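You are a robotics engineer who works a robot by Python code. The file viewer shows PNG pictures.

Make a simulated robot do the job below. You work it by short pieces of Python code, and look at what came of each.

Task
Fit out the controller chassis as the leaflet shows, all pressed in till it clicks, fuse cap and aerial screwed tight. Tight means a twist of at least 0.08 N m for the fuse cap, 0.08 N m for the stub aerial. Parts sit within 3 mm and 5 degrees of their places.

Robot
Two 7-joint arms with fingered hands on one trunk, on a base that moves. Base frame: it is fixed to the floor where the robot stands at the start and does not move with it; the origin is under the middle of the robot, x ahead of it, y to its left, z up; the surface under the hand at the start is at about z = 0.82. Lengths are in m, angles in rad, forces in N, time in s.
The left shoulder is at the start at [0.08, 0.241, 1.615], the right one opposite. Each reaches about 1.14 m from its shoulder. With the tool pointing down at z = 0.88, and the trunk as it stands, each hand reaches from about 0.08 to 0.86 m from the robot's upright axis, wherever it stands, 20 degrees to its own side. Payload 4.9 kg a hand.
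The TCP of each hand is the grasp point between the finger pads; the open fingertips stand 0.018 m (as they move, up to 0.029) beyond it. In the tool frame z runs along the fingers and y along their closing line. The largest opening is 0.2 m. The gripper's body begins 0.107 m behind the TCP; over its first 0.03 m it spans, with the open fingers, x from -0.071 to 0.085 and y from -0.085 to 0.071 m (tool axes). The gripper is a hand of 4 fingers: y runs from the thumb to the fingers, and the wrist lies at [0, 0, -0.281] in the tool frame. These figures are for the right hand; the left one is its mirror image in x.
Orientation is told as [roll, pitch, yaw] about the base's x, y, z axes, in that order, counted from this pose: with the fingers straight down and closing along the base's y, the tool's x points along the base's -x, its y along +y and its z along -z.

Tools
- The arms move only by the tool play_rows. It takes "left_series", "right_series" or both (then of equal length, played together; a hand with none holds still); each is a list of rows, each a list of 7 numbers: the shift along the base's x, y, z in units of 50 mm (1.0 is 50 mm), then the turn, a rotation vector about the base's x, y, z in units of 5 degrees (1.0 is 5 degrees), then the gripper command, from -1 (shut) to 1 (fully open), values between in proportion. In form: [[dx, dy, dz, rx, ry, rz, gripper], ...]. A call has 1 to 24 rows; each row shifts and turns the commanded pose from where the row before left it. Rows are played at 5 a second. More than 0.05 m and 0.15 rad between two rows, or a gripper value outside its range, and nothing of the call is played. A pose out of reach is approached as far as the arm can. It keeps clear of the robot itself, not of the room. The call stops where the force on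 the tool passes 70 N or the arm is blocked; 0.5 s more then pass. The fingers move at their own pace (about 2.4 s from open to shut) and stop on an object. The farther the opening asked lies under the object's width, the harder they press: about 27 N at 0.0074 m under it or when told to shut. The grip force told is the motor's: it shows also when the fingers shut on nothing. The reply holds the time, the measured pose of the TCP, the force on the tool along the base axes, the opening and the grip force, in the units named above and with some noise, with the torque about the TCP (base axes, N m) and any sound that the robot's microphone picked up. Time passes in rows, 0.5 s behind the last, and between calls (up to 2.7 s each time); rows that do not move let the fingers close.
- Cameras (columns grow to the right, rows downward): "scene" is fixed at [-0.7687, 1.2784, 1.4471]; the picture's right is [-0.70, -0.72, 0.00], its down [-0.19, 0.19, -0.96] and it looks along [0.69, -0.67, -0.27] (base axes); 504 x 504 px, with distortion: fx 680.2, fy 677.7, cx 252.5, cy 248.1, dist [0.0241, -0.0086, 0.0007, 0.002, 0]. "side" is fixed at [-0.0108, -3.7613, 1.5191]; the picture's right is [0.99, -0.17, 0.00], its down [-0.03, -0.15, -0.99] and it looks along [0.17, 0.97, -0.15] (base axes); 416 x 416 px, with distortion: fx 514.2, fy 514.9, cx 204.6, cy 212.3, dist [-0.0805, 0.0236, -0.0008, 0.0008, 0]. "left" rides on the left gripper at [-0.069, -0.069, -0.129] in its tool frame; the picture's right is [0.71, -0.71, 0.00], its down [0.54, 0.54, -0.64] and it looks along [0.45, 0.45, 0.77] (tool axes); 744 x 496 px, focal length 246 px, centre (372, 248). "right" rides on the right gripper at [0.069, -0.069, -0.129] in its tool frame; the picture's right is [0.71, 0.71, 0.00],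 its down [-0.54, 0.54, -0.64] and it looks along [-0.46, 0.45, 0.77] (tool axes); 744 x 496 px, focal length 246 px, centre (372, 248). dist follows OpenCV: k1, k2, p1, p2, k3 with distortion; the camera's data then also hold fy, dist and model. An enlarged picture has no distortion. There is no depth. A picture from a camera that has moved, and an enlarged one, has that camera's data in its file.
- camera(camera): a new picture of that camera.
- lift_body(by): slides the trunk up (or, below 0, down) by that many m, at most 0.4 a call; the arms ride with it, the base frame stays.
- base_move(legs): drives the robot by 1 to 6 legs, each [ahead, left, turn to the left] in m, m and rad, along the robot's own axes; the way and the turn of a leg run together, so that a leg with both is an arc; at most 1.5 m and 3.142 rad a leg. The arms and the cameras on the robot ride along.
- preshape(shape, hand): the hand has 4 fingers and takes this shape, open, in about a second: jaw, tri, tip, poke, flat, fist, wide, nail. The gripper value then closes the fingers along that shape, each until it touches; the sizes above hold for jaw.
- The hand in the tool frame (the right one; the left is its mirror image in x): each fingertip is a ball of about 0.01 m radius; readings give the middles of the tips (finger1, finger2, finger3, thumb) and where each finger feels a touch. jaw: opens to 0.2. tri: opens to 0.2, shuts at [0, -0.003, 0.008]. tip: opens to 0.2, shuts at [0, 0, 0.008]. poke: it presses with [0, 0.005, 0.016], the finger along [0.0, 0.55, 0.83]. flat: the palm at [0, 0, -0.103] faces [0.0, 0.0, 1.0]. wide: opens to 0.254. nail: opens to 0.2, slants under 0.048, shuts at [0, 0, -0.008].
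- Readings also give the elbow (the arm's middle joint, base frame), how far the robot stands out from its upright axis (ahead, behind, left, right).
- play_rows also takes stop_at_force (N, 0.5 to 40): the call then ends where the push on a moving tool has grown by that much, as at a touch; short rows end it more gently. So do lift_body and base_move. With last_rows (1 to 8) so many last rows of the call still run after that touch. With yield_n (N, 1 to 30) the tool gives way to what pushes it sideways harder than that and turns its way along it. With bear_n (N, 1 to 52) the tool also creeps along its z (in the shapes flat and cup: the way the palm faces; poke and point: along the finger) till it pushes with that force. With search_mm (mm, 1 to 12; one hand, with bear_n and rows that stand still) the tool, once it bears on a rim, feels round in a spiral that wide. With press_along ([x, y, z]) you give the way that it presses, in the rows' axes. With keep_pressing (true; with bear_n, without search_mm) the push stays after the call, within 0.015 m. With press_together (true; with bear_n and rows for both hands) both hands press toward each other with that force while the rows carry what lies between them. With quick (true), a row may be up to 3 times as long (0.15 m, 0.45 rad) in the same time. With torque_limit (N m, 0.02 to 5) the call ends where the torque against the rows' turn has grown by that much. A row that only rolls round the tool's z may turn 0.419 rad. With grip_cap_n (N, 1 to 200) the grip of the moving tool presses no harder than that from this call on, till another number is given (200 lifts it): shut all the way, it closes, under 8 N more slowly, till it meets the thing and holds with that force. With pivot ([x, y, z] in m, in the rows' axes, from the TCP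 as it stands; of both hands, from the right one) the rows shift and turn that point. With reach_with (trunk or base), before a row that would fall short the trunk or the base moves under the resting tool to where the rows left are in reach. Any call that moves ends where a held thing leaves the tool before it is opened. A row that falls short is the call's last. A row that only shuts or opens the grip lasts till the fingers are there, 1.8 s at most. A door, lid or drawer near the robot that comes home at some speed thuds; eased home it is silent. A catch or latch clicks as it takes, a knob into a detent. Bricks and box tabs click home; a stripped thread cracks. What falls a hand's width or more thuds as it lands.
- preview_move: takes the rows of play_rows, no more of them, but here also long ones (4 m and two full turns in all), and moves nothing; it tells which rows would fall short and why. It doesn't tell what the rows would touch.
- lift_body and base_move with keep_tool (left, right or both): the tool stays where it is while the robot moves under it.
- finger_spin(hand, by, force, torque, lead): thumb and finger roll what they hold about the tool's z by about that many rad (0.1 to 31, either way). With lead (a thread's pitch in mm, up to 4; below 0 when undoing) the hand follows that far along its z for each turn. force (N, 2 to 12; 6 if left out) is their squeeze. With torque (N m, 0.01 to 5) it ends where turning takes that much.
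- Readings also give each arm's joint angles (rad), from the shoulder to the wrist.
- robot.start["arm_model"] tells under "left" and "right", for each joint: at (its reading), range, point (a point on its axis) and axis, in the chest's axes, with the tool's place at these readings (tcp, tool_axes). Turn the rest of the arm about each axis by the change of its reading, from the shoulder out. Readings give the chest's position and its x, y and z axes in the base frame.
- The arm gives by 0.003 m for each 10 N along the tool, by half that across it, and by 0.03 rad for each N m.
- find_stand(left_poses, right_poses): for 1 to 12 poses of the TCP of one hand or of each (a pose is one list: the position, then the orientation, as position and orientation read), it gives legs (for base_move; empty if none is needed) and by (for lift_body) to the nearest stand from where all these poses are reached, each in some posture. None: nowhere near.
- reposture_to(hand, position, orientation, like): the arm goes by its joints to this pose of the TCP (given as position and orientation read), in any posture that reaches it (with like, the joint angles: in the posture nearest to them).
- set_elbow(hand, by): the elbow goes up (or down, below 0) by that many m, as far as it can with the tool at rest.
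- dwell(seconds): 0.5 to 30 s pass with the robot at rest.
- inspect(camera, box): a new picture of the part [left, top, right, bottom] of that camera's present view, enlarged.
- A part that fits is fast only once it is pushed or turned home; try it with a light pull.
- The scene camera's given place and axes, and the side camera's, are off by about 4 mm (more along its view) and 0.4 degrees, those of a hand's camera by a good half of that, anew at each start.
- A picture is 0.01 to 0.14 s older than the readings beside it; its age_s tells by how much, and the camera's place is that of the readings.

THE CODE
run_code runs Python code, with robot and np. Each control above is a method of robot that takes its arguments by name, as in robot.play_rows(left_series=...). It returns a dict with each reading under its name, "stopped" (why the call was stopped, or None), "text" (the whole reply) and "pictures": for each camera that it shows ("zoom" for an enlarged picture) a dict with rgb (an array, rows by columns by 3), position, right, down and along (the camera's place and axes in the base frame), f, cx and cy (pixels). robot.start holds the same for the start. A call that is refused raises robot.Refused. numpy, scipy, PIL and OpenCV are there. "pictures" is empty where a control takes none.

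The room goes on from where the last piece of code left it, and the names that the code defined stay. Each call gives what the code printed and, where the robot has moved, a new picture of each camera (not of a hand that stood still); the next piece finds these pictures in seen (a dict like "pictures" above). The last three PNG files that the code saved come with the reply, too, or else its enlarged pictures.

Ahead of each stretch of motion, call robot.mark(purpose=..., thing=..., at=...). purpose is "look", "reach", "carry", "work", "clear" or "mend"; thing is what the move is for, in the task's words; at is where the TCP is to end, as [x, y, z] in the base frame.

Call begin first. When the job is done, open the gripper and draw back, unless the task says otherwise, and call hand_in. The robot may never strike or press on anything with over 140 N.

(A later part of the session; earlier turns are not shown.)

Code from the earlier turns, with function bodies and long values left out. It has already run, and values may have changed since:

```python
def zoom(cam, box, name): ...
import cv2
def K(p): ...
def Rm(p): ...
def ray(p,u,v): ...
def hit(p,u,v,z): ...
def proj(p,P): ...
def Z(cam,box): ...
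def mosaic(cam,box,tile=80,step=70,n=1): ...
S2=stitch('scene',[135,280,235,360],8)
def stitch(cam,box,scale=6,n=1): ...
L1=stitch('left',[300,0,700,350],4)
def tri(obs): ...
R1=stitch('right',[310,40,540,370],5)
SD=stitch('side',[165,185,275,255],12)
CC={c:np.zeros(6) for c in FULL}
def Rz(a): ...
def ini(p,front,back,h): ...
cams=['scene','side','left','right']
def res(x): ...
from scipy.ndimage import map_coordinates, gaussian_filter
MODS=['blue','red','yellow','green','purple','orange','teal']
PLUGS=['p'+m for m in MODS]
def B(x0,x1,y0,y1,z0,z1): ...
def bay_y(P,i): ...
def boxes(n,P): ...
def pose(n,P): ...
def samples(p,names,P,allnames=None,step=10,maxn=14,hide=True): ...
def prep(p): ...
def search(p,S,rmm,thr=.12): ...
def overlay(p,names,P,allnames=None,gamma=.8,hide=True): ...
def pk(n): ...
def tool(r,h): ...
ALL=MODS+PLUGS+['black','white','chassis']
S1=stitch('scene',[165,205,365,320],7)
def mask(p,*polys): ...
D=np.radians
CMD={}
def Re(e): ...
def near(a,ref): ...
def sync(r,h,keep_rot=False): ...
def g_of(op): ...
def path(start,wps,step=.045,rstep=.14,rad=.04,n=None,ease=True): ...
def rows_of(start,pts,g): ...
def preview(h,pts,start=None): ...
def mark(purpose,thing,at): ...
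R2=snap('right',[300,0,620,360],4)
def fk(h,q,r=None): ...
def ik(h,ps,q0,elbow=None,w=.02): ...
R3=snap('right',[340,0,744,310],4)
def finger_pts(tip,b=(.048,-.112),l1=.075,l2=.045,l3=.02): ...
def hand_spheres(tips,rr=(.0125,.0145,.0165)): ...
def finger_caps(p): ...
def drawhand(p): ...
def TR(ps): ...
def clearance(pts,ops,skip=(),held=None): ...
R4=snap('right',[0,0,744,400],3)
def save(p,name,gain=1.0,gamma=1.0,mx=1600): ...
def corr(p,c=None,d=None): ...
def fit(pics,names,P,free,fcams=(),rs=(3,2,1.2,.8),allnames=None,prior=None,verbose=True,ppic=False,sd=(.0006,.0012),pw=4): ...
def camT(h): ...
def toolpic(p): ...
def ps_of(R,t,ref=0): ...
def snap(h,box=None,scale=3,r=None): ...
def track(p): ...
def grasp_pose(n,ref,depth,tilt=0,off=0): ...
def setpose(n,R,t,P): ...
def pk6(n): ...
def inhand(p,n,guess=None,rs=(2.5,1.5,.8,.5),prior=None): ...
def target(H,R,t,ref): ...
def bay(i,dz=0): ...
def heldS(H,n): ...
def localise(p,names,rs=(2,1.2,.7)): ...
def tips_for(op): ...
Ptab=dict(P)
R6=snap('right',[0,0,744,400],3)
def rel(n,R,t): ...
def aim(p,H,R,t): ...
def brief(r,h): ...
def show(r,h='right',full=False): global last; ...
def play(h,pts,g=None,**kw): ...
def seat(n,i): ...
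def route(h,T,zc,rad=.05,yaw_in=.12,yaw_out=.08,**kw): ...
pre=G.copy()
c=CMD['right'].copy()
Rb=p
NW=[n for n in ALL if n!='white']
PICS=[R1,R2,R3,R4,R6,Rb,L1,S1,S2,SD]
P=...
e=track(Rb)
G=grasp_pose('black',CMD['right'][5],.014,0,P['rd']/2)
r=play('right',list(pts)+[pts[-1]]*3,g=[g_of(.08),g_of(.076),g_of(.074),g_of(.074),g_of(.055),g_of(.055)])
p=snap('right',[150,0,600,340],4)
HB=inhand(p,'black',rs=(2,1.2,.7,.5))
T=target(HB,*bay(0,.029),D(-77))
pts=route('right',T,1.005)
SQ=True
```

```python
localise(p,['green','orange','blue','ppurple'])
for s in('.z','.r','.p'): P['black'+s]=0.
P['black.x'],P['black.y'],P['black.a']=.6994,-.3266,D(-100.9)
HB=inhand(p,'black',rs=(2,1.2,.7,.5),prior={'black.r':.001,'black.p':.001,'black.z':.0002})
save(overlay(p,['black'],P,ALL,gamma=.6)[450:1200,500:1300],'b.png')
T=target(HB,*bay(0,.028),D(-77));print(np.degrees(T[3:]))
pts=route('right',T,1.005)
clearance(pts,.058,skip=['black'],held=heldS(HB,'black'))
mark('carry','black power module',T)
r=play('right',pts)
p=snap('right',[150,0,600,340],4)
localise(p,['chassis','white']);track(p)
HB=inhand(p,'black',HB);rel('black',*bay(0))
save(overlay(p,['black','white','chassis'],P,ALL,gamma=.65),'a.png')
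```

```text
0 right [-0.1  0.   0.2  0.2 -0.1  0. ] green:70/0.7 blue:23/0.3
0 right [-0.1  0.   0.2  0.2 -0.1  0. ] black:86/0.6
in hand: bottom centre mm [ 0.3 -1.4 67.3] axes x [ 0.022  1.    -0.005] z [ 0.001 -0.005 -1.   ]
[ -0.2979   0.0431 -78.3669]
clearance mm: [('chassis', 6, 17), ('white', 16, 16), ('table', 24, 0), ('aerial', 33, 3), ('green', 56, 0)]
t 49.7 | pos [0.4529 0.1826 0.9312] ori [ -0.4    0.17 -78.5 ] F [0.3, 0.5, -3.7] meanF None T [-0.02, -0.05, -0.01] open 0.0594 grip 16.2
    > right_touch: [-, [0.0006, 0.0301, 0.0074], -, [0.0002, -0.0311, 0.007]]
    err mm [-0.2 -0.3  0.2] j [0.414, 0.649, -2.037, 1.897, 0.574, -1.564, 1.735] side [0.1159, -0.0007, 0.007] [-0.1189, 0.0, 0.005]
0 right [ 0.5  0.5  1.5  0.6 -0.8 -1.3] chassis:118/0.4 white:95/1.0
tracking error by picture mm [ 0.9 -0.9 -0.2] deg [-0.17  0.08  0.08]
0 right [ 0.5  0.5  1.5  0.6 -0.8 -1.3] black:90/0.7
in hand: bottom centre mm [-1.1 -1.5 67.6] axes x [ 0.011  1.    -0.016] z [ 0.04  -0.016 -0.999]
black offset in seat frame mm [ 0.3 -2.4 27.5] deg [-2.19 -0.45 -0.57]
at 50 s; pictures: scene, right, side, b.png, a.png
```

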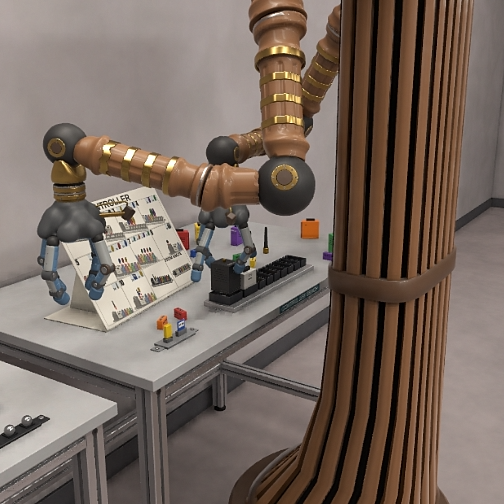

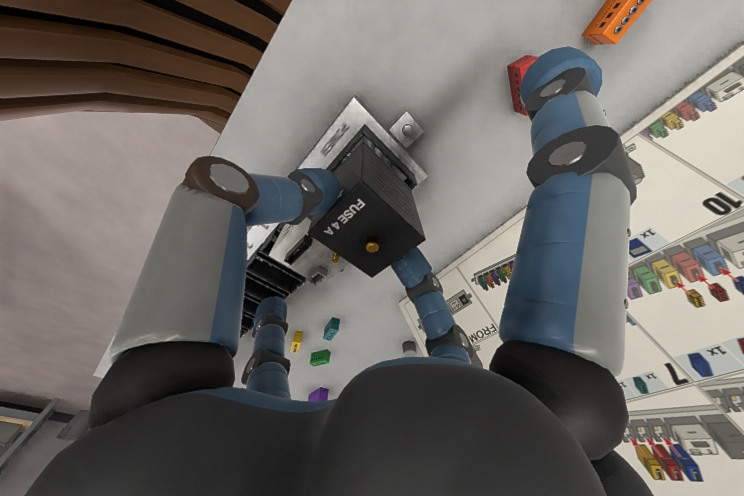

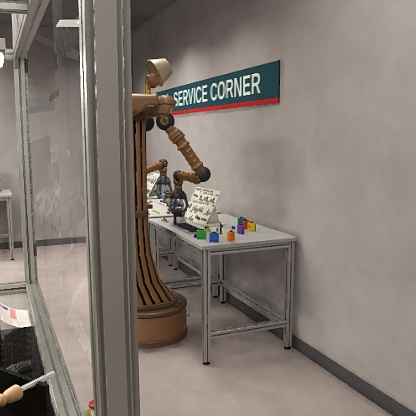

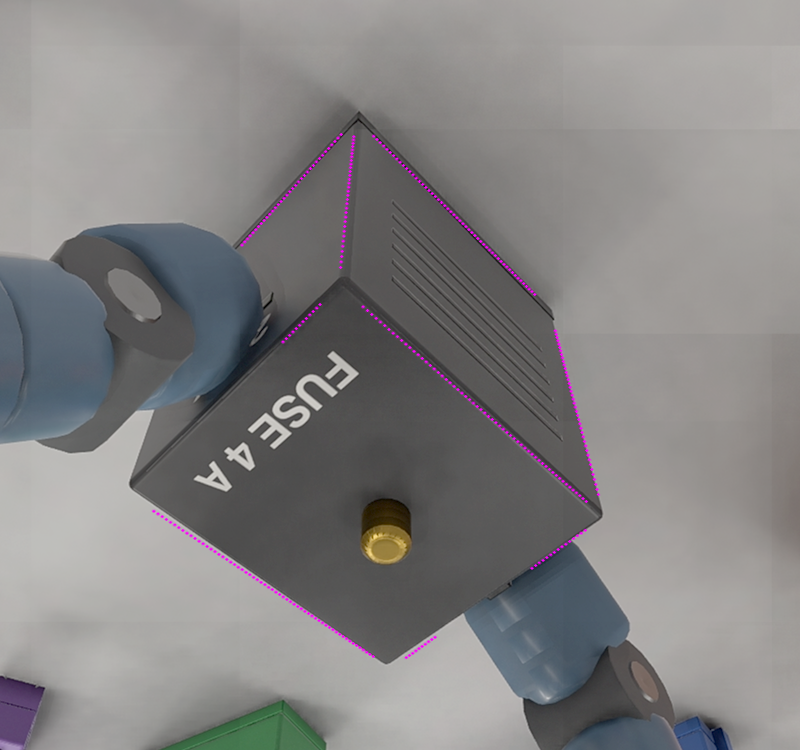

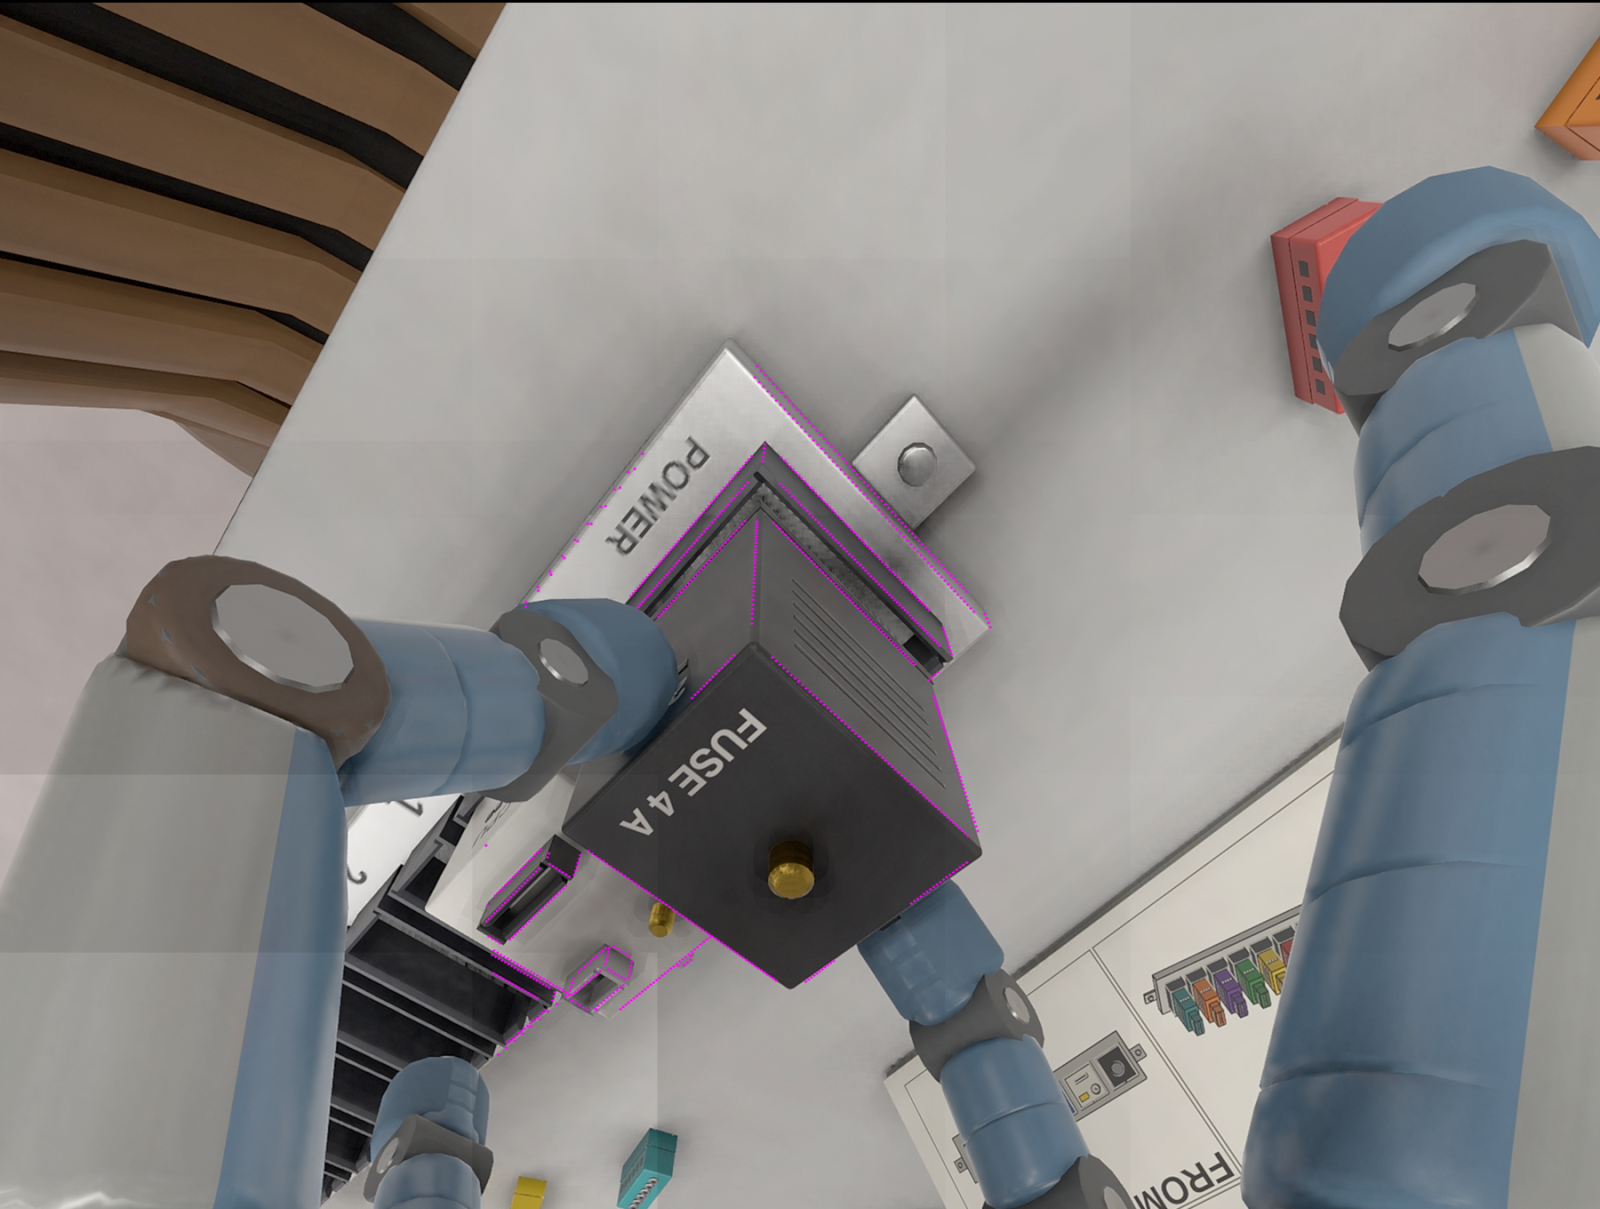

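```python
P.update(fe=.00005,L=.058,mW=.024,blackW=.05,whiteW=.058,mH=.062,whiteH=.062,blackH=.074,pH=.022,pL=.036,pW=.014,cH=.014,bH=.036,by1=-.07,by2=-.126,pitch=.038,zt=.8217,hx=0,sdy=0,sdx=-.015)
seat('white',1)
p.pop('d');localise(p,['chassis','white']);track(p)
HB=inhand(p,'black',HB,rs=(1.5,1,.6,.5));rel('black',*bay(0))
save(cv2.resize(overlay(p,['black','white','chassis'],P,ALL,gamma=.6)[450:1200,450:1200],None,fx=2,fy=2,interpolation=cv2.INTER_CUBIC),'a.png')
```

```text
0 right [ 0.4  0.6  1.1  0.7 -0.3 -2. ] chassis:116/0.5 white:85/1.2
tracking error by picture mm [ 0.7 -0.8  0.2] deg [-0.17  0.09  0.13]
0 right [ 0.4  0.6  1.1  0.7 -0.3 -2. ] black:90/0.7
in hand: bottom centre mm [-1.8 -0.7 68.8] axes x [ 0.014  1.    -0.021] z [ 0.045 -0.021 -0.999]
black offset in seat frame mm [ 1.  -3.  26.7] deg [-2.46 -0.71 -0.38]
at 50 s; pictures: a.png
```

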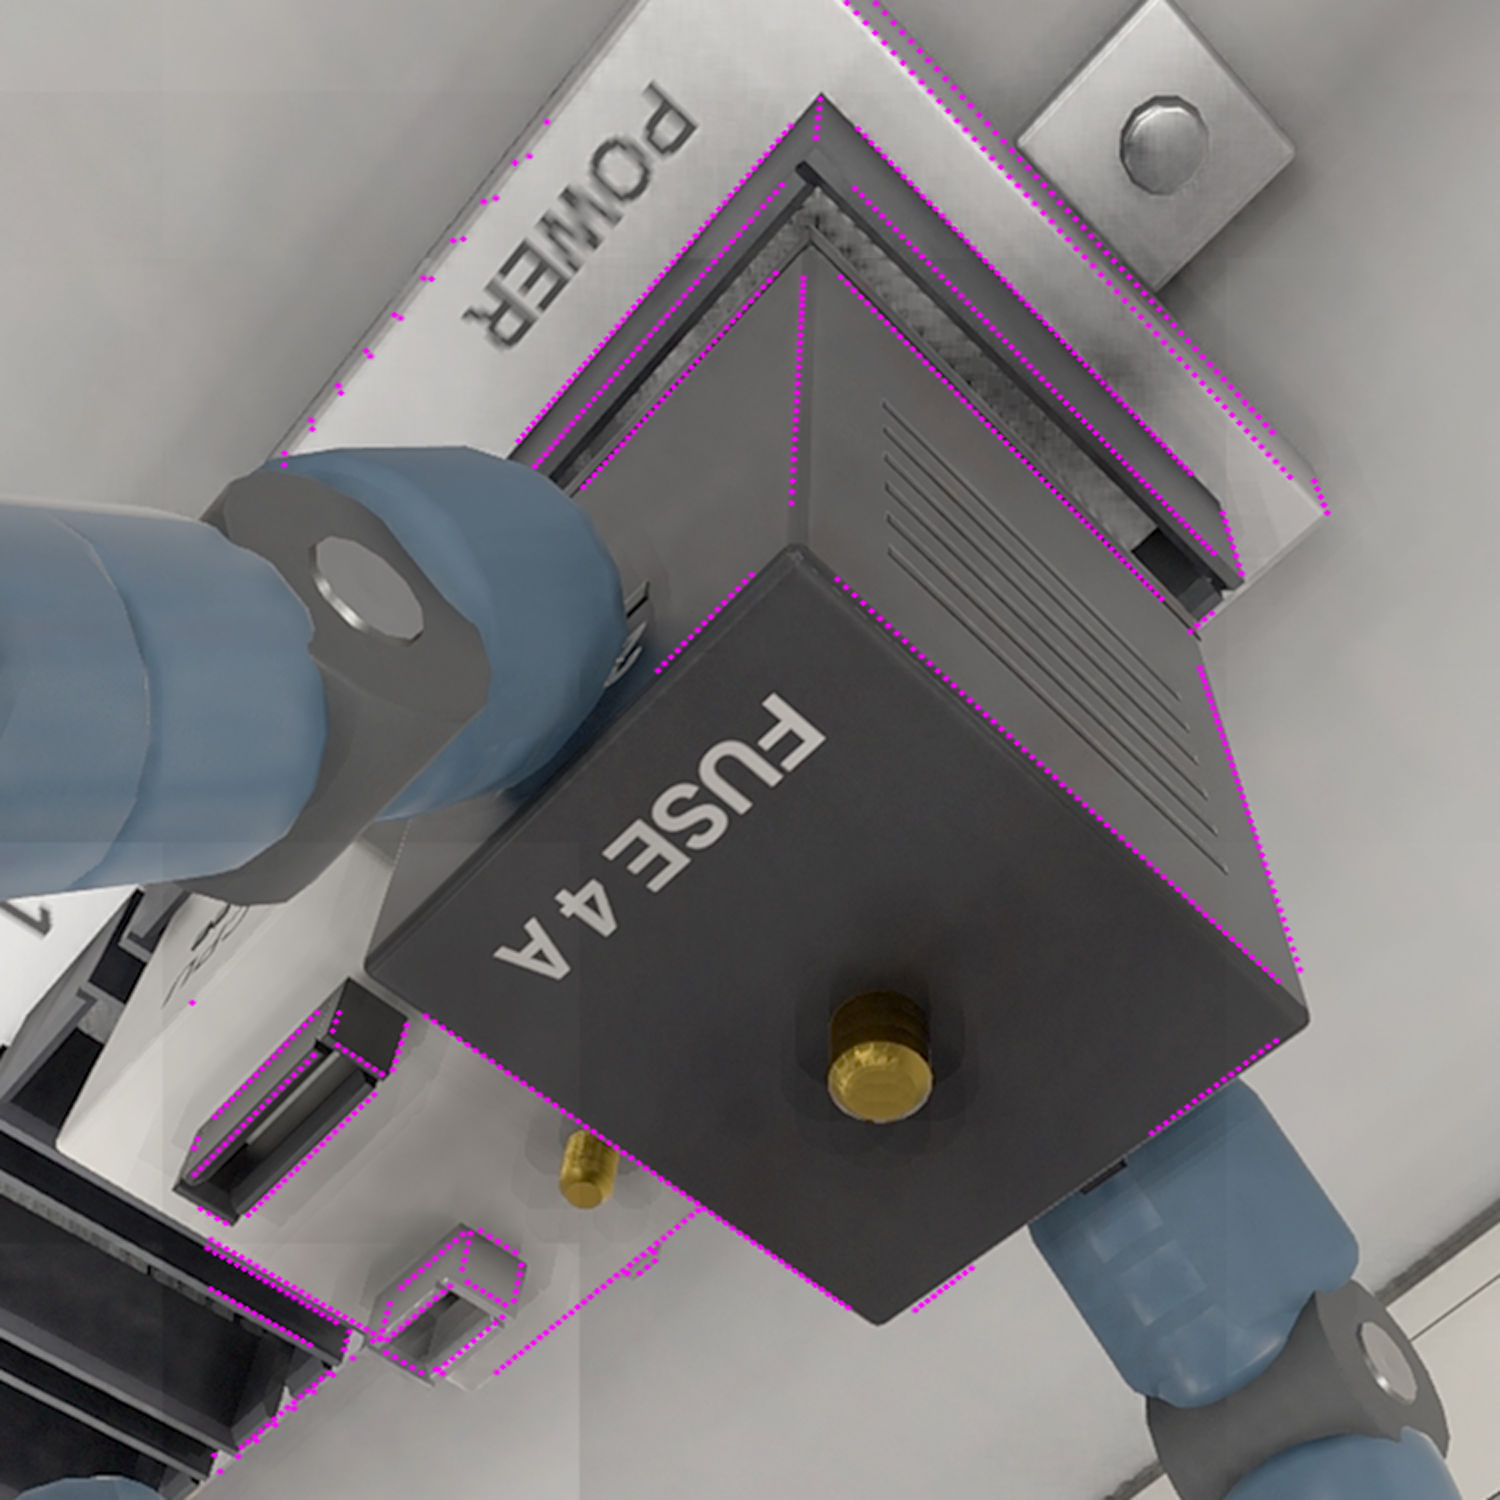

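```python
P['fe']=-.0004
HB=inhand(p,'black',HB,rs=(1.5,1,.6,.5));rel('black',*bay(0))
def entry(p,H,R,t,z_in,z_al,z_end,step=.005):
    e=ps_of(*toolpic(p),p['cmd'][5])-p['cmd'];ref=p['cmd'][5]
    full=lambda z: target(H,R,t+R@np.array([0,0,z]),ref)
    a=ps_of(*toolpic(p),ref);a[5]=full(0)[5];a[3:5]=(a[3:5]+full(0)[3:5])/2
    a[:3]=t+R@np.array([0,0,z_in])-TR(a)[0]@H[1]
    b=full(z_al);c=full(z_end)
    n1=max(1,int(np.ceil((z_in-z_al)/step)));n2=max(1,int(np.ceil((z_al-z_end)/step)))
    pts=[a]+[a+(b-a)*s for s in np.arange(1,n1+1)/n1]+[b+(c-b)*s for s in np.arange(1,n2+1)/n2]
    return [x-e for x in pts]
pts=entry(p,HB,*bay(0),.0235,.012,-.008);print(np.array(pts)-CMD['right'])
mark('work','black power module',pts[-1][:3]+[0,0,.008])
r=play('right',pts+[pts[-1]],g=-1,stop_at_force=28)
p2=snap('right',[150,0,600,340],4)
localise(p2,['chassis','white']);track(p2)
HB2=inhand(p2,'black',HB);rel('black',*bay(0))
save(overlay(p2,['black','white','chassis'],P,ALL,gamma=.65),'a.png',mx=1200)
```

```text
0 right [ 0.4  0.6  1.1  0.7 -0.3 -2. ] black:90/0.6
in hand: bottom centre mm [-1.3 -0.9 68.6] axes x [ 0.011  1.    -0.021] z [ 0.039 -0.021 -0.999]
black offset in seat frame mm [ 0.7 -2.5 26.9] deg [-2.13 -0.71 -0.54]
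[[-0.0006  0.0011 -0.0034 -0.0065  0.0185  0.0091]
 [-0.0003  0.0007 -0.0072 -0.0087  0.0246  0.0091]
 [-0.0001  0.0003 -0.0111 -0.0108  0.0308  0.0091]
 [ 0.0001 -0.     -0.0149 -0.013   0.037   0.0091]
 [ 0.0001 -0.     -0.0199 -0.013   0.037   0.0091]
 [ 0.0001 -0.     -0.0249 -0.013   0.037   0.0091]
 [ 0.0001 -0.     -0.0299 -0.013   0.037   0.0091]
 [ 0.0001 -0.     -0.0349 -0.013   0.037   0.0091]]
t 51.8 | pos [0.4527 0.183  0.9017] ori [ -0.97   1.89 -77.81] F [0.6, -0.8, 13.4] meanF None T [0.03, -0.09, -0.02] open 0.0604 grip 27.3
    > right_touch: [-, [0.0, 0.0312, 0.0072], -, [0.0, -0.031, 0.0071]]
    > heard: snap
    err mm [-0.6  0.1  5.6] j [0.438, 0.644, -2.079, 1.84, 0.565, -1.464, 1.702] side [0.1145, -0.0004, 0.0056] [-0.1158, -0.0004, 0.0061]
0 right [ 0.1  0.6  0.2  0.7 -0.  -2.7] chassis:91/0.5 white:71/1.3
tracking error by picture mm [ 0.6 -0.9  4.6] deg [-0.12 -0.36  0.1 ]
0 right [ 0.1  0.6  0.2  0.7 -0.  -2.7] black:59/0.7
in hand: bottom centre mm [-1.3 -0.7 66.3] axes x [ 0.013  1.    -0.024] z [ 0.045 -0.024 -0.999]
black offset in seat frame mm [ 0.1 -0.6 -1.3] deg [-0.81 -0.2   0.06]
at 52 s; pictures: scene, right, side, a.png
```

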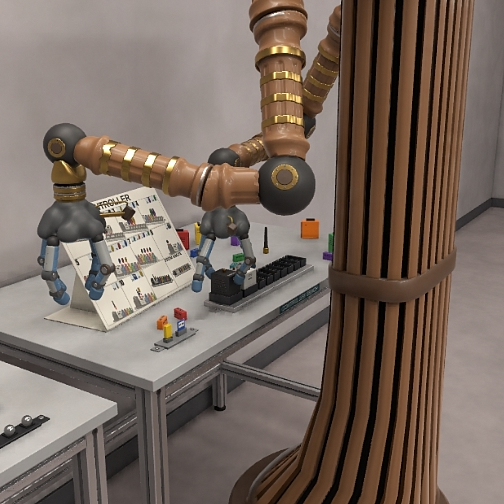

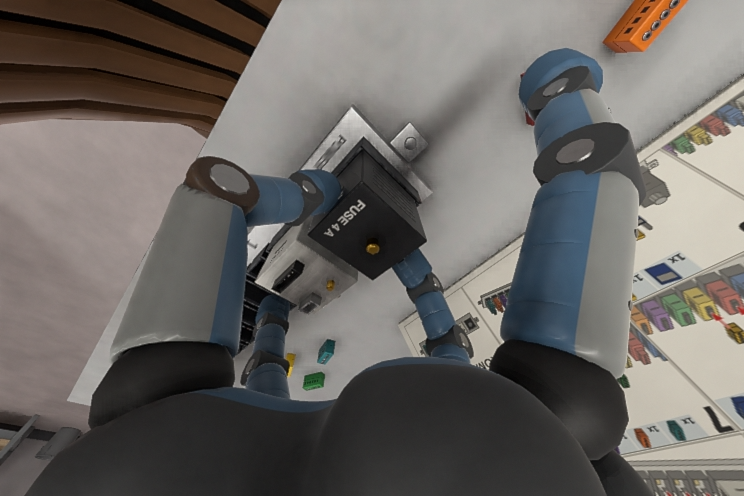

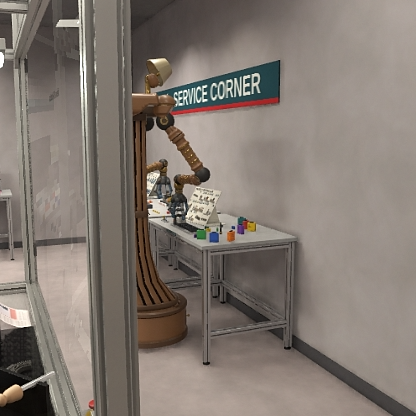

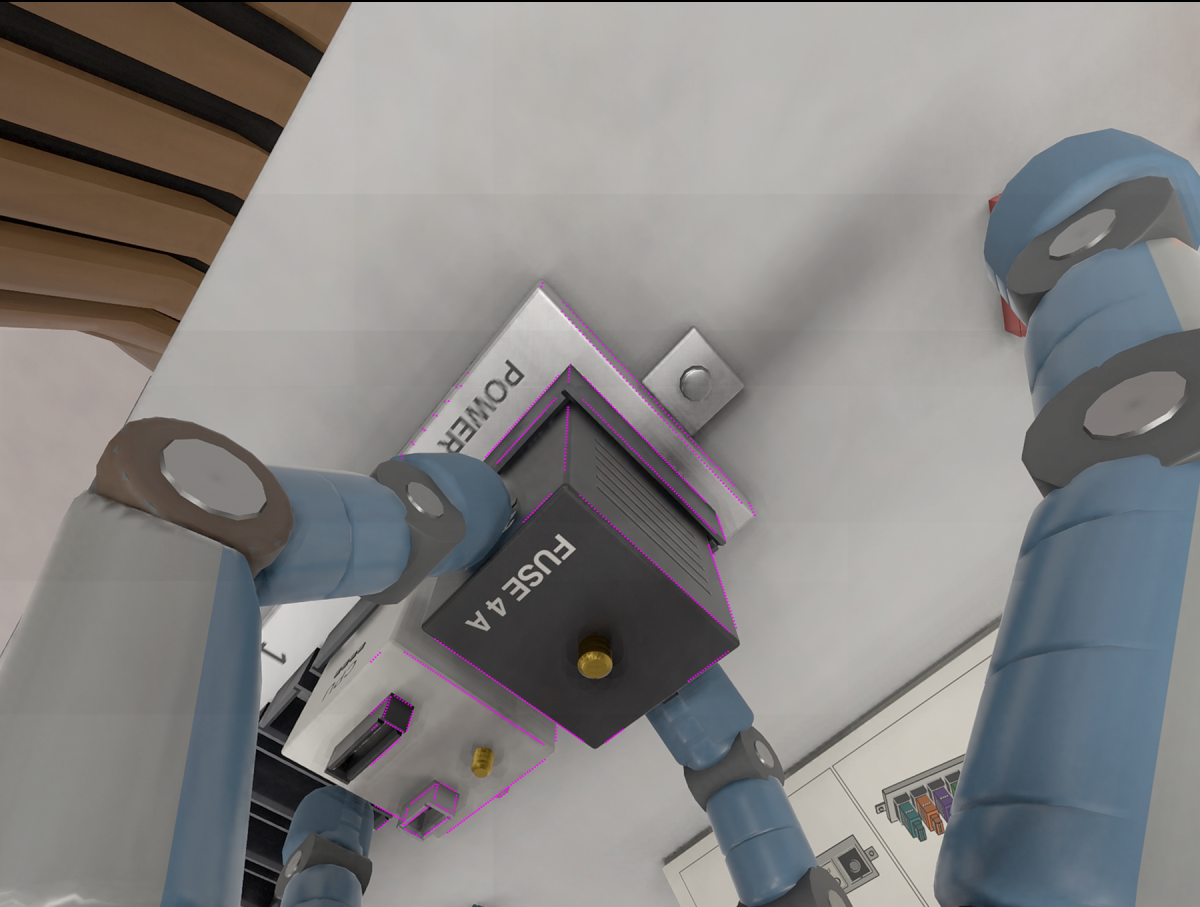

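```python
def pull(h,thing,want=-6.5,k=2100.):
    F=last[h+'_contact_force'][2];c=CMD[h].copy();dz=(F-want)/k
    mark('work',thing+' (light pull)',np.array(last[h+'_position'])+[0,0,.002])
    return play(h,[c+np.array([0,0,dz*s,0,0,0]) for s in(.6,1,1,1)])
r=pull('right','black power module',-7.5)
seat('black',0)
def tips_for(op):
    s={False:[[.146,0,-.013],[-.146,0,-.013]],True:[[.115,0,.006],[-.115,0,.006]],'both':[[.146,0,-.013],[-.146,0,-.013],[.13,0,-.001],[-.13,0,-.001],[.115,0,.006],[-.115,0,.006]]}[SQ]
    return [[0,op/2+.01,.008],[0,-op/2-.01,.008]]+s
def Hof(n,G):
    R,t=pose(n,P);Rt,tt=TR(G);return Rt.T@R,Rt.T@(t-tt)
Psave=dict(P)
for n,i,yw,tl in [('blue',2,-109,14.5),('red',3,-222,11),('yellow',4,-123,11),('green',5,-295,13),('purple',6,-161,15),('orange',7,-45,15),('teal',8,-118,15)]:
    G=grasp_pose(n,D(yw),.007,D(tl),P['rd']/2);SQ='both';print(n,'pick',end=' ');clearance([G],.078,skip=[n])
    T=target(Hof(n,G),*bay(i,-.0025),D(-77));SQ=True;print('    place',end=' ');clearance([T],.06,skip=[n])
    seat(n,i)
P=Psave
```

```text
t 52.7 | pos [0.4537 0.1817 0.904 ] ori [ -0.92   1.83 -78.09] F [0.9, 4.1, -9.4] meanF [0.39, 2.47, -10.3] T [0.03, -0.17, -0.04] open 0.0595 grip 27.7
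    > right_touch: [-, [0.0003, 0.0298, 0.0072], -, [0.0, -0.0313, 0.0064]]
    err mm [ 0.4 -1.2 -2.1] j [0.442, 0.646, -2.082, 1.848, 0.562, -1.473, 1.707] side [0.1145, -0.0004, 0.0056] [-0.1158, -0.0004, 0.0061]
blue pick clearance mm: [('table', 16, 0), ('orange', 38, 0), ('green', 60, 0), ('aerial', 124, 0), ('ppurple', 129, 0)]
    place clearance mm: [('chassis', -9, 0), ('black', -3, 0), ('white', 16, 0), ('table', 27, 0), ('pyellow', 112, 0)]
red pick clearance mm: [('table', 23, 0), ('yellow', 34, 0), ('pblue', 36, 0), ('cap', 38, 0), ('teal', 51, 0)]
    place clearance mm: [('chassis', -2, 0), ('white', 2, 0), ('black', 14, 0), ('blue', 15, 0), ('table', 34, 0)]
yellow pick clearance mm: [('purple', -3, 0), ('table', 23, 0), ('pblue', 85, 0), ('teal', 114, 0), ('aerial', 136, 0)]
    place clearance mm: [('chassis', -2, 0), ('white', -1, 0), ('red', 15, 0), ('blue', 16, 0), ('table', 34, 0)]
green pick clearance mm: [('table', 19, 0), ('ppurple', 33, 0), ('chassis', 60, 0), ('aerial', 84, 0), ('orange', 104, 0)]
    place clearance mm: [('chassis', -6, 0), ('blue', -1, 0), ('yellow', 15, 0), ('red', 17, 0), ('white', 22, 0)]
purple pick clearance mm: [('table', 15, 0), ('aerial', 33, 0), ('pblue', 120, 0), ('pgreen', 121, 0), ('orange', 141, 0)]
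    place clearance mm: [('red', 3, 0), ('chassis', 8, 0), ('green', 15, 0), ('yellow', 19, 0), ('blue', 24, 0)]
orange pick clearance mm: [('table', 15, 0), ('ppurple', 130, 0), ('aerial', 139, 0), ('chassis', 206, 0), ('pyellow', 254, 0)]
    place clearance mm: [('yellow', 3, 0), ('purple', 15, 0), ('chassis', 19, 0), ('green', 19, 0), ('red', 24, 0)]
teal pick clearance mm: [('pblue', 12, 0), ('table', 15, 0), ('leafstand', 84, 0), ('leaflet', 96, 0), ('cap', 105, 0)]
    place clearance mm: [('green', 3, 0), ('orange', 15, 0), ('chassis', 19, 0), ('purple', 19, 0), ('yellow', 24, 0)]
at 53 s; pictures: scene, side
```

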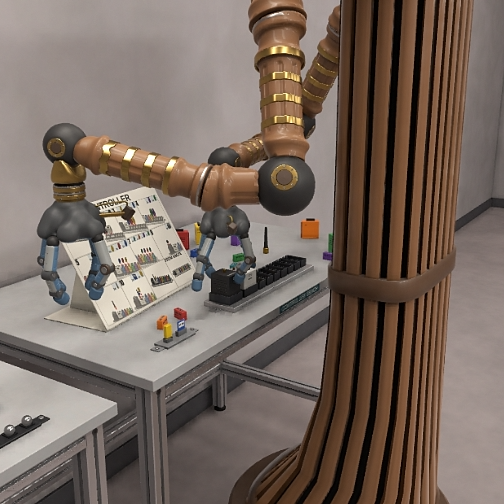

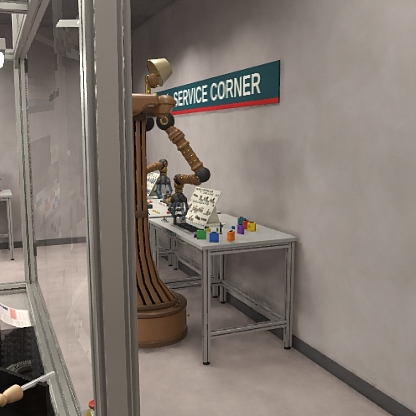

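```python
src9='''
def prep(p):
    if 'g' not in p or 'ch' not in p:
        a=p['rgb'].astype(np.float32)
        p['g']=[gaussian_filter(np.sqrt(a[...,i]+8),1.0) for i in range(3)]
        s=a.sum(2)+40
        p['ch']=[gaussian_filter((a[...,0]-a[...,1])/s,1.2),gaussian_filter((a[...,2]-(a[...,0]+a[...,1])/2)/s,1.2)]
def search(p,S,rmm,thr=.12):
    prep(p);out=[];q=corr(p)
    for n,bi,uu,d,X,sil,uv in S:
        sc=p['f']/((X-q['position'])@q['along'])/1000
        r=max(2.5,rmm*sc);nn=np.array([-d[1],d[0]])
        ts=np.arange(-np.ceil(r)-1,np.ceil(r)+1.01,.5)
        pts=uv+ts[:,None,None]*nn+np.arange(-4,4.1,2)[None,:,None]*d
        smp=lambda gs:np.stack([map_coordinates(g,[pts[...,1],pts[...,0]],order=1,mode='nearest').mean(1) for g in gs],1)
        pr=smp(p['g']);g=np.linalg.norm(pr[2:]-pr[:-2],axis=1);tt=ts[1:-1]
        loc=np.r_[False,(g[1:-1]>=g[:-2])&(g[1:-1]>=g[2:]),False]
        w=g*np.exp(-.5*(tt/r)**2)*loc
        if sil and (n in MODS or n in PLUGS or n in('card','dongle')):
            pc=smp(p['ch']);gc=np.linalg.norm(pc[2:]-pc[:-2],axis=1)
            if gc.max()>.015: w=w*(.15+.85*(gc/gc.max())**2)
        k=np.argmax(w)
        if w[k]<thr: continue
        den=g[k-1]-2*g[k]+g[k+1];off=tt[k]+(.25*(g[k-1]-g[k+1])/den if den<0 else 0)
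        out.append((n,bi,uu,nn,uv+off*nn,(1. if sil else .4)/max(1.,.25*sc)*min(1,g[k]/.3)))
    return out
def release(h,thing,op):
    mark('clear',thing,CMD[h][:3]+[0,0,.05])
    return play(h,[CMD[h].copy()],g=g_of(op))
def nearby(p,ex=(),rmax=.25):
    t=p['T'][1];return [n for n in ALL if n not in ex and (n=='chassis' or np.linalg.norm(pose(n,P)[1][:2]-t[:2])<rmax)]
def look_part(h,n):
    p=snap(h,[0,0,744,400],3);localise(p,nearby(p));e=track(p)
    old=[P[k] for k in pk(n)];P.update(fit([p],[n],P,pk(n),rs=(1.5,1,.6),allnames=ALL))
    print('part moved by',(np.array([P[k] for k in pk(n)])-old)*[1000,1000,57.3])
    save(overlay(p,nearby(p),P,ALL),'a.png',mx=1400);return p,e
'''
open('lib9.py','w').write(src9);exec(src9)
P['fe']=.00005
TILT=dict(blue=14.3,red=11,yellow=11.5,green=13.3,purple=15,orange=15,teal=15)
G=grasp_pose('blue',D(-109),.007,D(TILT['blue']),P['rd']/2);pre=G+[0,0,.036,0,0,0]
pts=route('right',pre,.975);SQ=False
clearance(pts,.08);preview('right',pts)
r=release('right','black power module',.08)
mark('reach','blue module',G)
r=play('right',pts)
p,e=look_part('right','blue')
```

```text
clearance mm: [('black', 11, 0), ('blue', 22, 18), ('white', 38, 0), ('orange', 45, 18), ('chassis', 54, 0)]
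19 rows: every row is in reach
right fingertips at the last pose, as now bent (base frame): [[0.646, -0.382, 0.942], [0.645, -0.499, 0.913], [0.574, -0.594, 0.885], [0.574, -0.475, 0.913]]
t 54.6 | pos [0.4531 0.1806 0.903 ] ori [ -0.92   1.72 -78.09] F [-0.2, 0.3, 0.1] meanF [-0.16, 0.25, -0.49] T [0.0, 0.0, -0.02] open 0.0804 grip 0.0
    err mm [-0.2 -2.3 -3.1] j [0.442, 0.644, -2.08, 1.847, 0.564, -1.473, 1.705] side [0.1452, -0.0003, -0.0124] [-0.1449, 0.0002, -0.0121]
t 59.8 | pos [ 0.6098 -0.4889  0.9202] ori [   0.06   14.27 -108.58] F [0.4, 0.7, 0.4] meanF None T [-0.01, 0.02, -0.05] open 0.0804 grip 0.0
    err mm [-0.5 -1.1 -0.3] j [1.738, 1.459, -2.567, 1.759, 1.464, -0.48, 0.557] side [0.1457, -0.0003, -0.0131] [-0.1452, 0.0002, -0.0134]
0 right [ 0.3  1.7 -0.4 -0.6  1.3 -0.4] blue:110/0.5 green:52/1.3 orange:100/0.8
tracking error by picture mm [ 1.7 -2.  -0.2] deg [ 0.16 -0.08  0.42]
0 right [ 0.3  1.7 -0.4 -0.6  1.3 -0.4] blue:109/0.5
part moved by [-0.0204  0.0107 -0.0249]
at 60 s; pictures: scene, right, side, a.png
```

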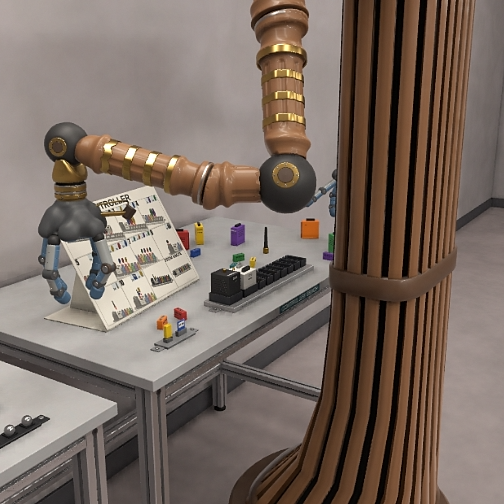

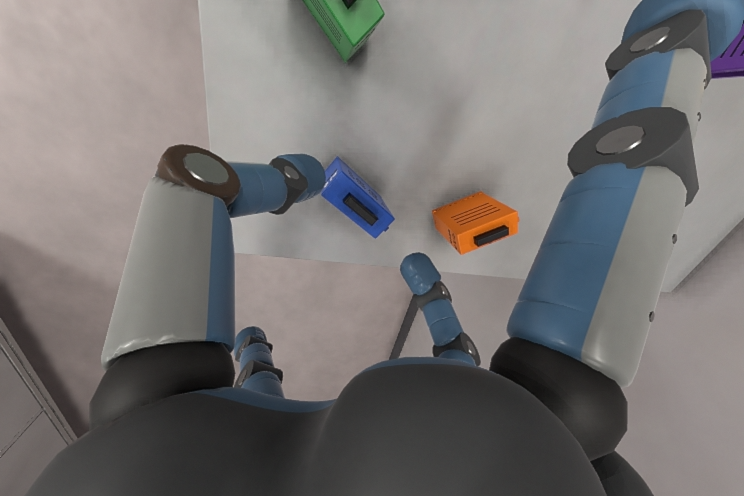

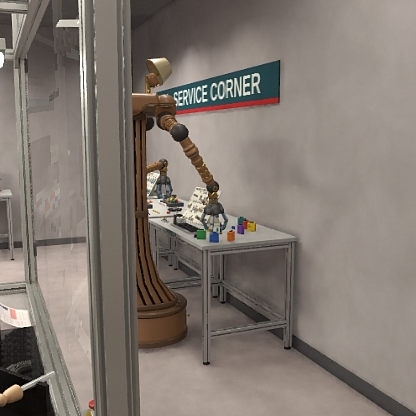

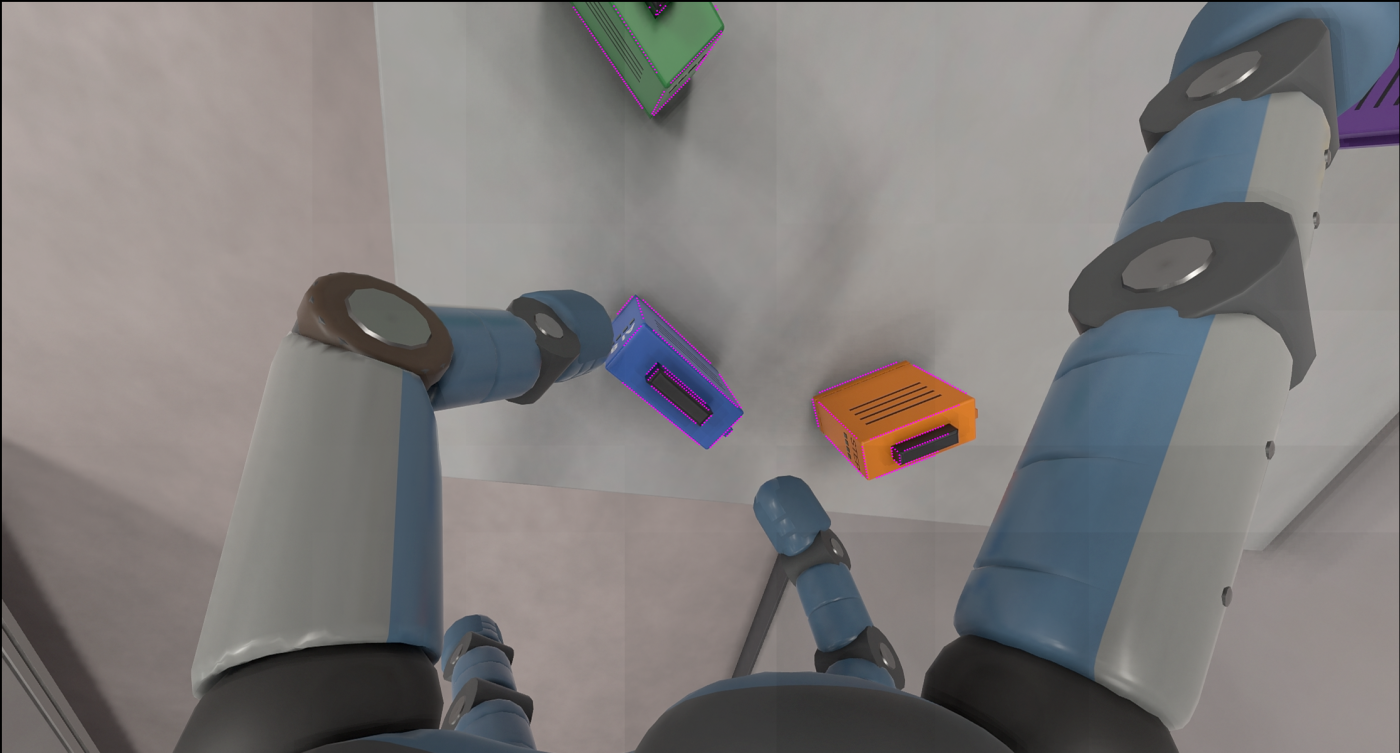

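```python
def take(h,n,thing,G,e,op0,op1,gclose=-1,**kw):
    pts=path(CMD[h],[G-e],n=3)
    mark('reach',thing,G)
    r=play(h,list(pts)+[pts[-1]]*2,g=[g_of(op0),g_of((op0+op1)/2),g_of(op1),g_of(op1),gclose],**kw)
    p=snap(h,[200,60,560,340],5)
    for s in('.z','.r','.p'): P.setdefault(n+s,0.)
    H=inhand(p,n,rs=(2,1.2,.7,.5))
    print('pinch level centre',((H[1]+H[0][:,2]*(H[1][2]-.008)/-H[0][2,2])*1000).round(1),'world tilt deg',np.degrees([P[n+'.r'],P[n+'.p']]).round(2),'z',round(P[n+'.z']*1000,1))
    save(overlay(p,[n],P,ALL)[100:1200,300:1500],'a.png')
    return H
G=grasp_pose('blue',CMD['right'][5],.007,D(TILT['blue']),P['rd']/2)
H=take('right','blue','blue module',G,e,.078,.073)
```

```text
t 61.8 | pos [ 0.6076 -0.4872  0.8841] ori [   0.     14.21 -109.03] F [0.0, 0.9, -0.5] meanF [0.01, 0.1, 0.07] T [0.01, 0.0, 0.0] open 0.0583 grip 26.6
    > right_touch: [-, [0.0002, 0.0308, 0.0082], -, [0.0003, -0.0303, 0.0073]]
    err mm [-1.  -1.4 -0.5] j [1.754, 1.379, -2.562, 1.686, 1.44, -0.494, 0.531] side [0.1415, 0.0002, -0.0094] [-0.1359, -0.0004, -0.0056]
0 right [] blue:134/0.6
in hand: bottom centre mm [-13.9  -1.   61. ] axes x [ 0.002  1.    -0.003] z [ 0.258 -0.003 -0.966]
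pinch level centre [ 0.2 -1.1  8. ] world tilt deg [-0.69 -0.2 ] z -1.2
at 62 s; pictures: scene, right, side, a.png
```

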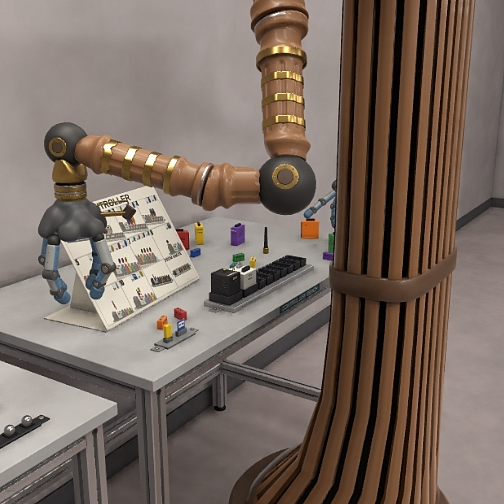

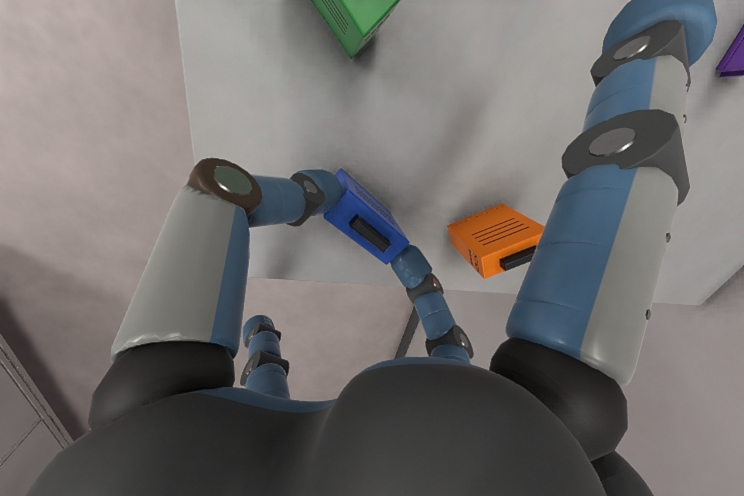

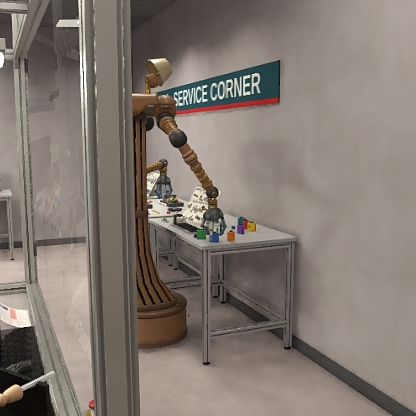

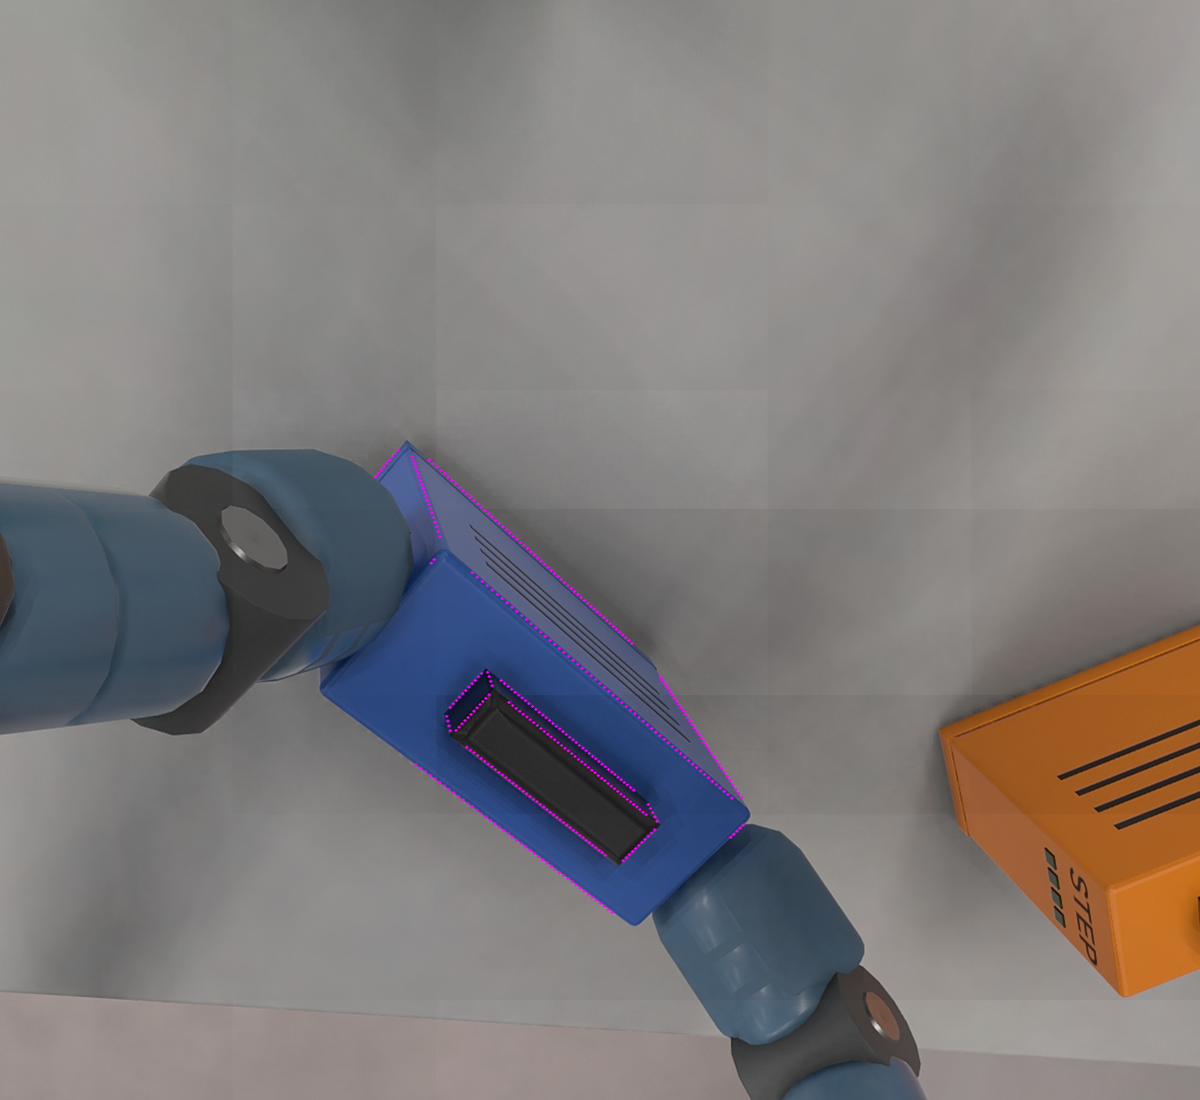

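```python
def bring(h,n,thing,H,R,t,dz,ref,zc,op,loc,go=True,**kw):
    global SQ
    T=target(H,R,t+R@np.array([0,0,dz]),ref);print('target',T[:3],np.degrees(T[3:]).round(1))
    T=T-kw.pop('e',np.zeros(6))
    pts=route(h,T,zc,**kw);SQ='both'
    clearance(pts,op,skip=[n],held=heldS(H,n))
    if not go: preview(h,pts);return
    mark('carry',thing,T)
    r=play(h,pts)
    return measure(h,n,H,R,t,loc)
def measure(h,n,H,R,t,loc,rs=(2.5,1.5,.8,.5)):
    p=snap(h,[150,0,600,340],4)
    Rt,tt=toolpic(p);setpose(n,Rt@H[0],tt+Rt@H[1],P)
    localise(p,loc);track(p)
    H=inhand(p,n,H,rs=rs);rel(n,R,t)
    save(overlay(p,loc+[n],P,ALL,gamma=.7),'a.png',mx=1400)
    return p,H
bring('right','blue','blue module',H,*bay(2),.028,D(-77),.98,.058,[],go=False)
p,H=bring('right','blue','blue module',H,*bay(2),.028,D(-77),.98,.058,['chassis','white','black'],e=np.array([0,-.0012,0,0,0,0]))
```

```text
target [0.4812 0.0581 0.9262] [ -0.2  14.9 -77.2]
clearance mm: [('chassis', 6, 16), ('white', 14, 15), ('table', 24, 0), ('green', 27, 4), ('black', 28, 16)]
17 rows: every row is in reach
right fingertips at the last pose, as now bent (base frame): [[0.451, 0.187, 0.97], [0.517, 0.067, 0.918], [0.51, -0.073, 0.896], [0.444, 0.05, 0.919]]
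target [0.4812 0.0581 0.9262] [ -0.2  14.9 -77.2]
clearance mm: [('chassis', 6, 16), ('white', 13, 15), ('table', 24, 0), ('green', 27, 4), ('black', 28, 16)]
t 67.0 | pos [0.481  0.0564 0.9257] ori [ -0.06  14.9  -77.12] F [0.3, -0.5, -0.5] meanF None T [0.01, 0.01, -0.03] open 0.0578 grip 27.0
    > right_touch: [-, [0.0006, 0.0329, 0.0068], -, [0.0007, -0.0305, 0.0071]]
    err mm [-0.2 -2.9 -0.5] j [1.208, 0.756, -2.501, 2.131, 0.471, -1.236, 1.382] side [0.1154, 0.0003, 0.0061] [-0.1181, -0.0002, 0.0056]
0 right [-0.4  1.5  0.7  4.2 -1.5 -1.5] chassis:235/0.5 white:171/1.2 black:61/1.4
tracking error by picture mm [ 0.6 -3.  -0.2] deg [-0.09  0.03  0.13]
0 right [-0.4  1.5  0.7  4.2 -1.5 -1.5] blue:123/0.6
in hand: bottom centre mm [-13.9  -0.9  61.1] axes x [0.006 1.    0.002] z [ 0.258  0.    -0.966]
blue offset in seat frame mm [ 0.1 -1.9 27.8] deg [-0.01  0.27  0.46]
at 67 s; pictures: scene, right, side, a.png
```

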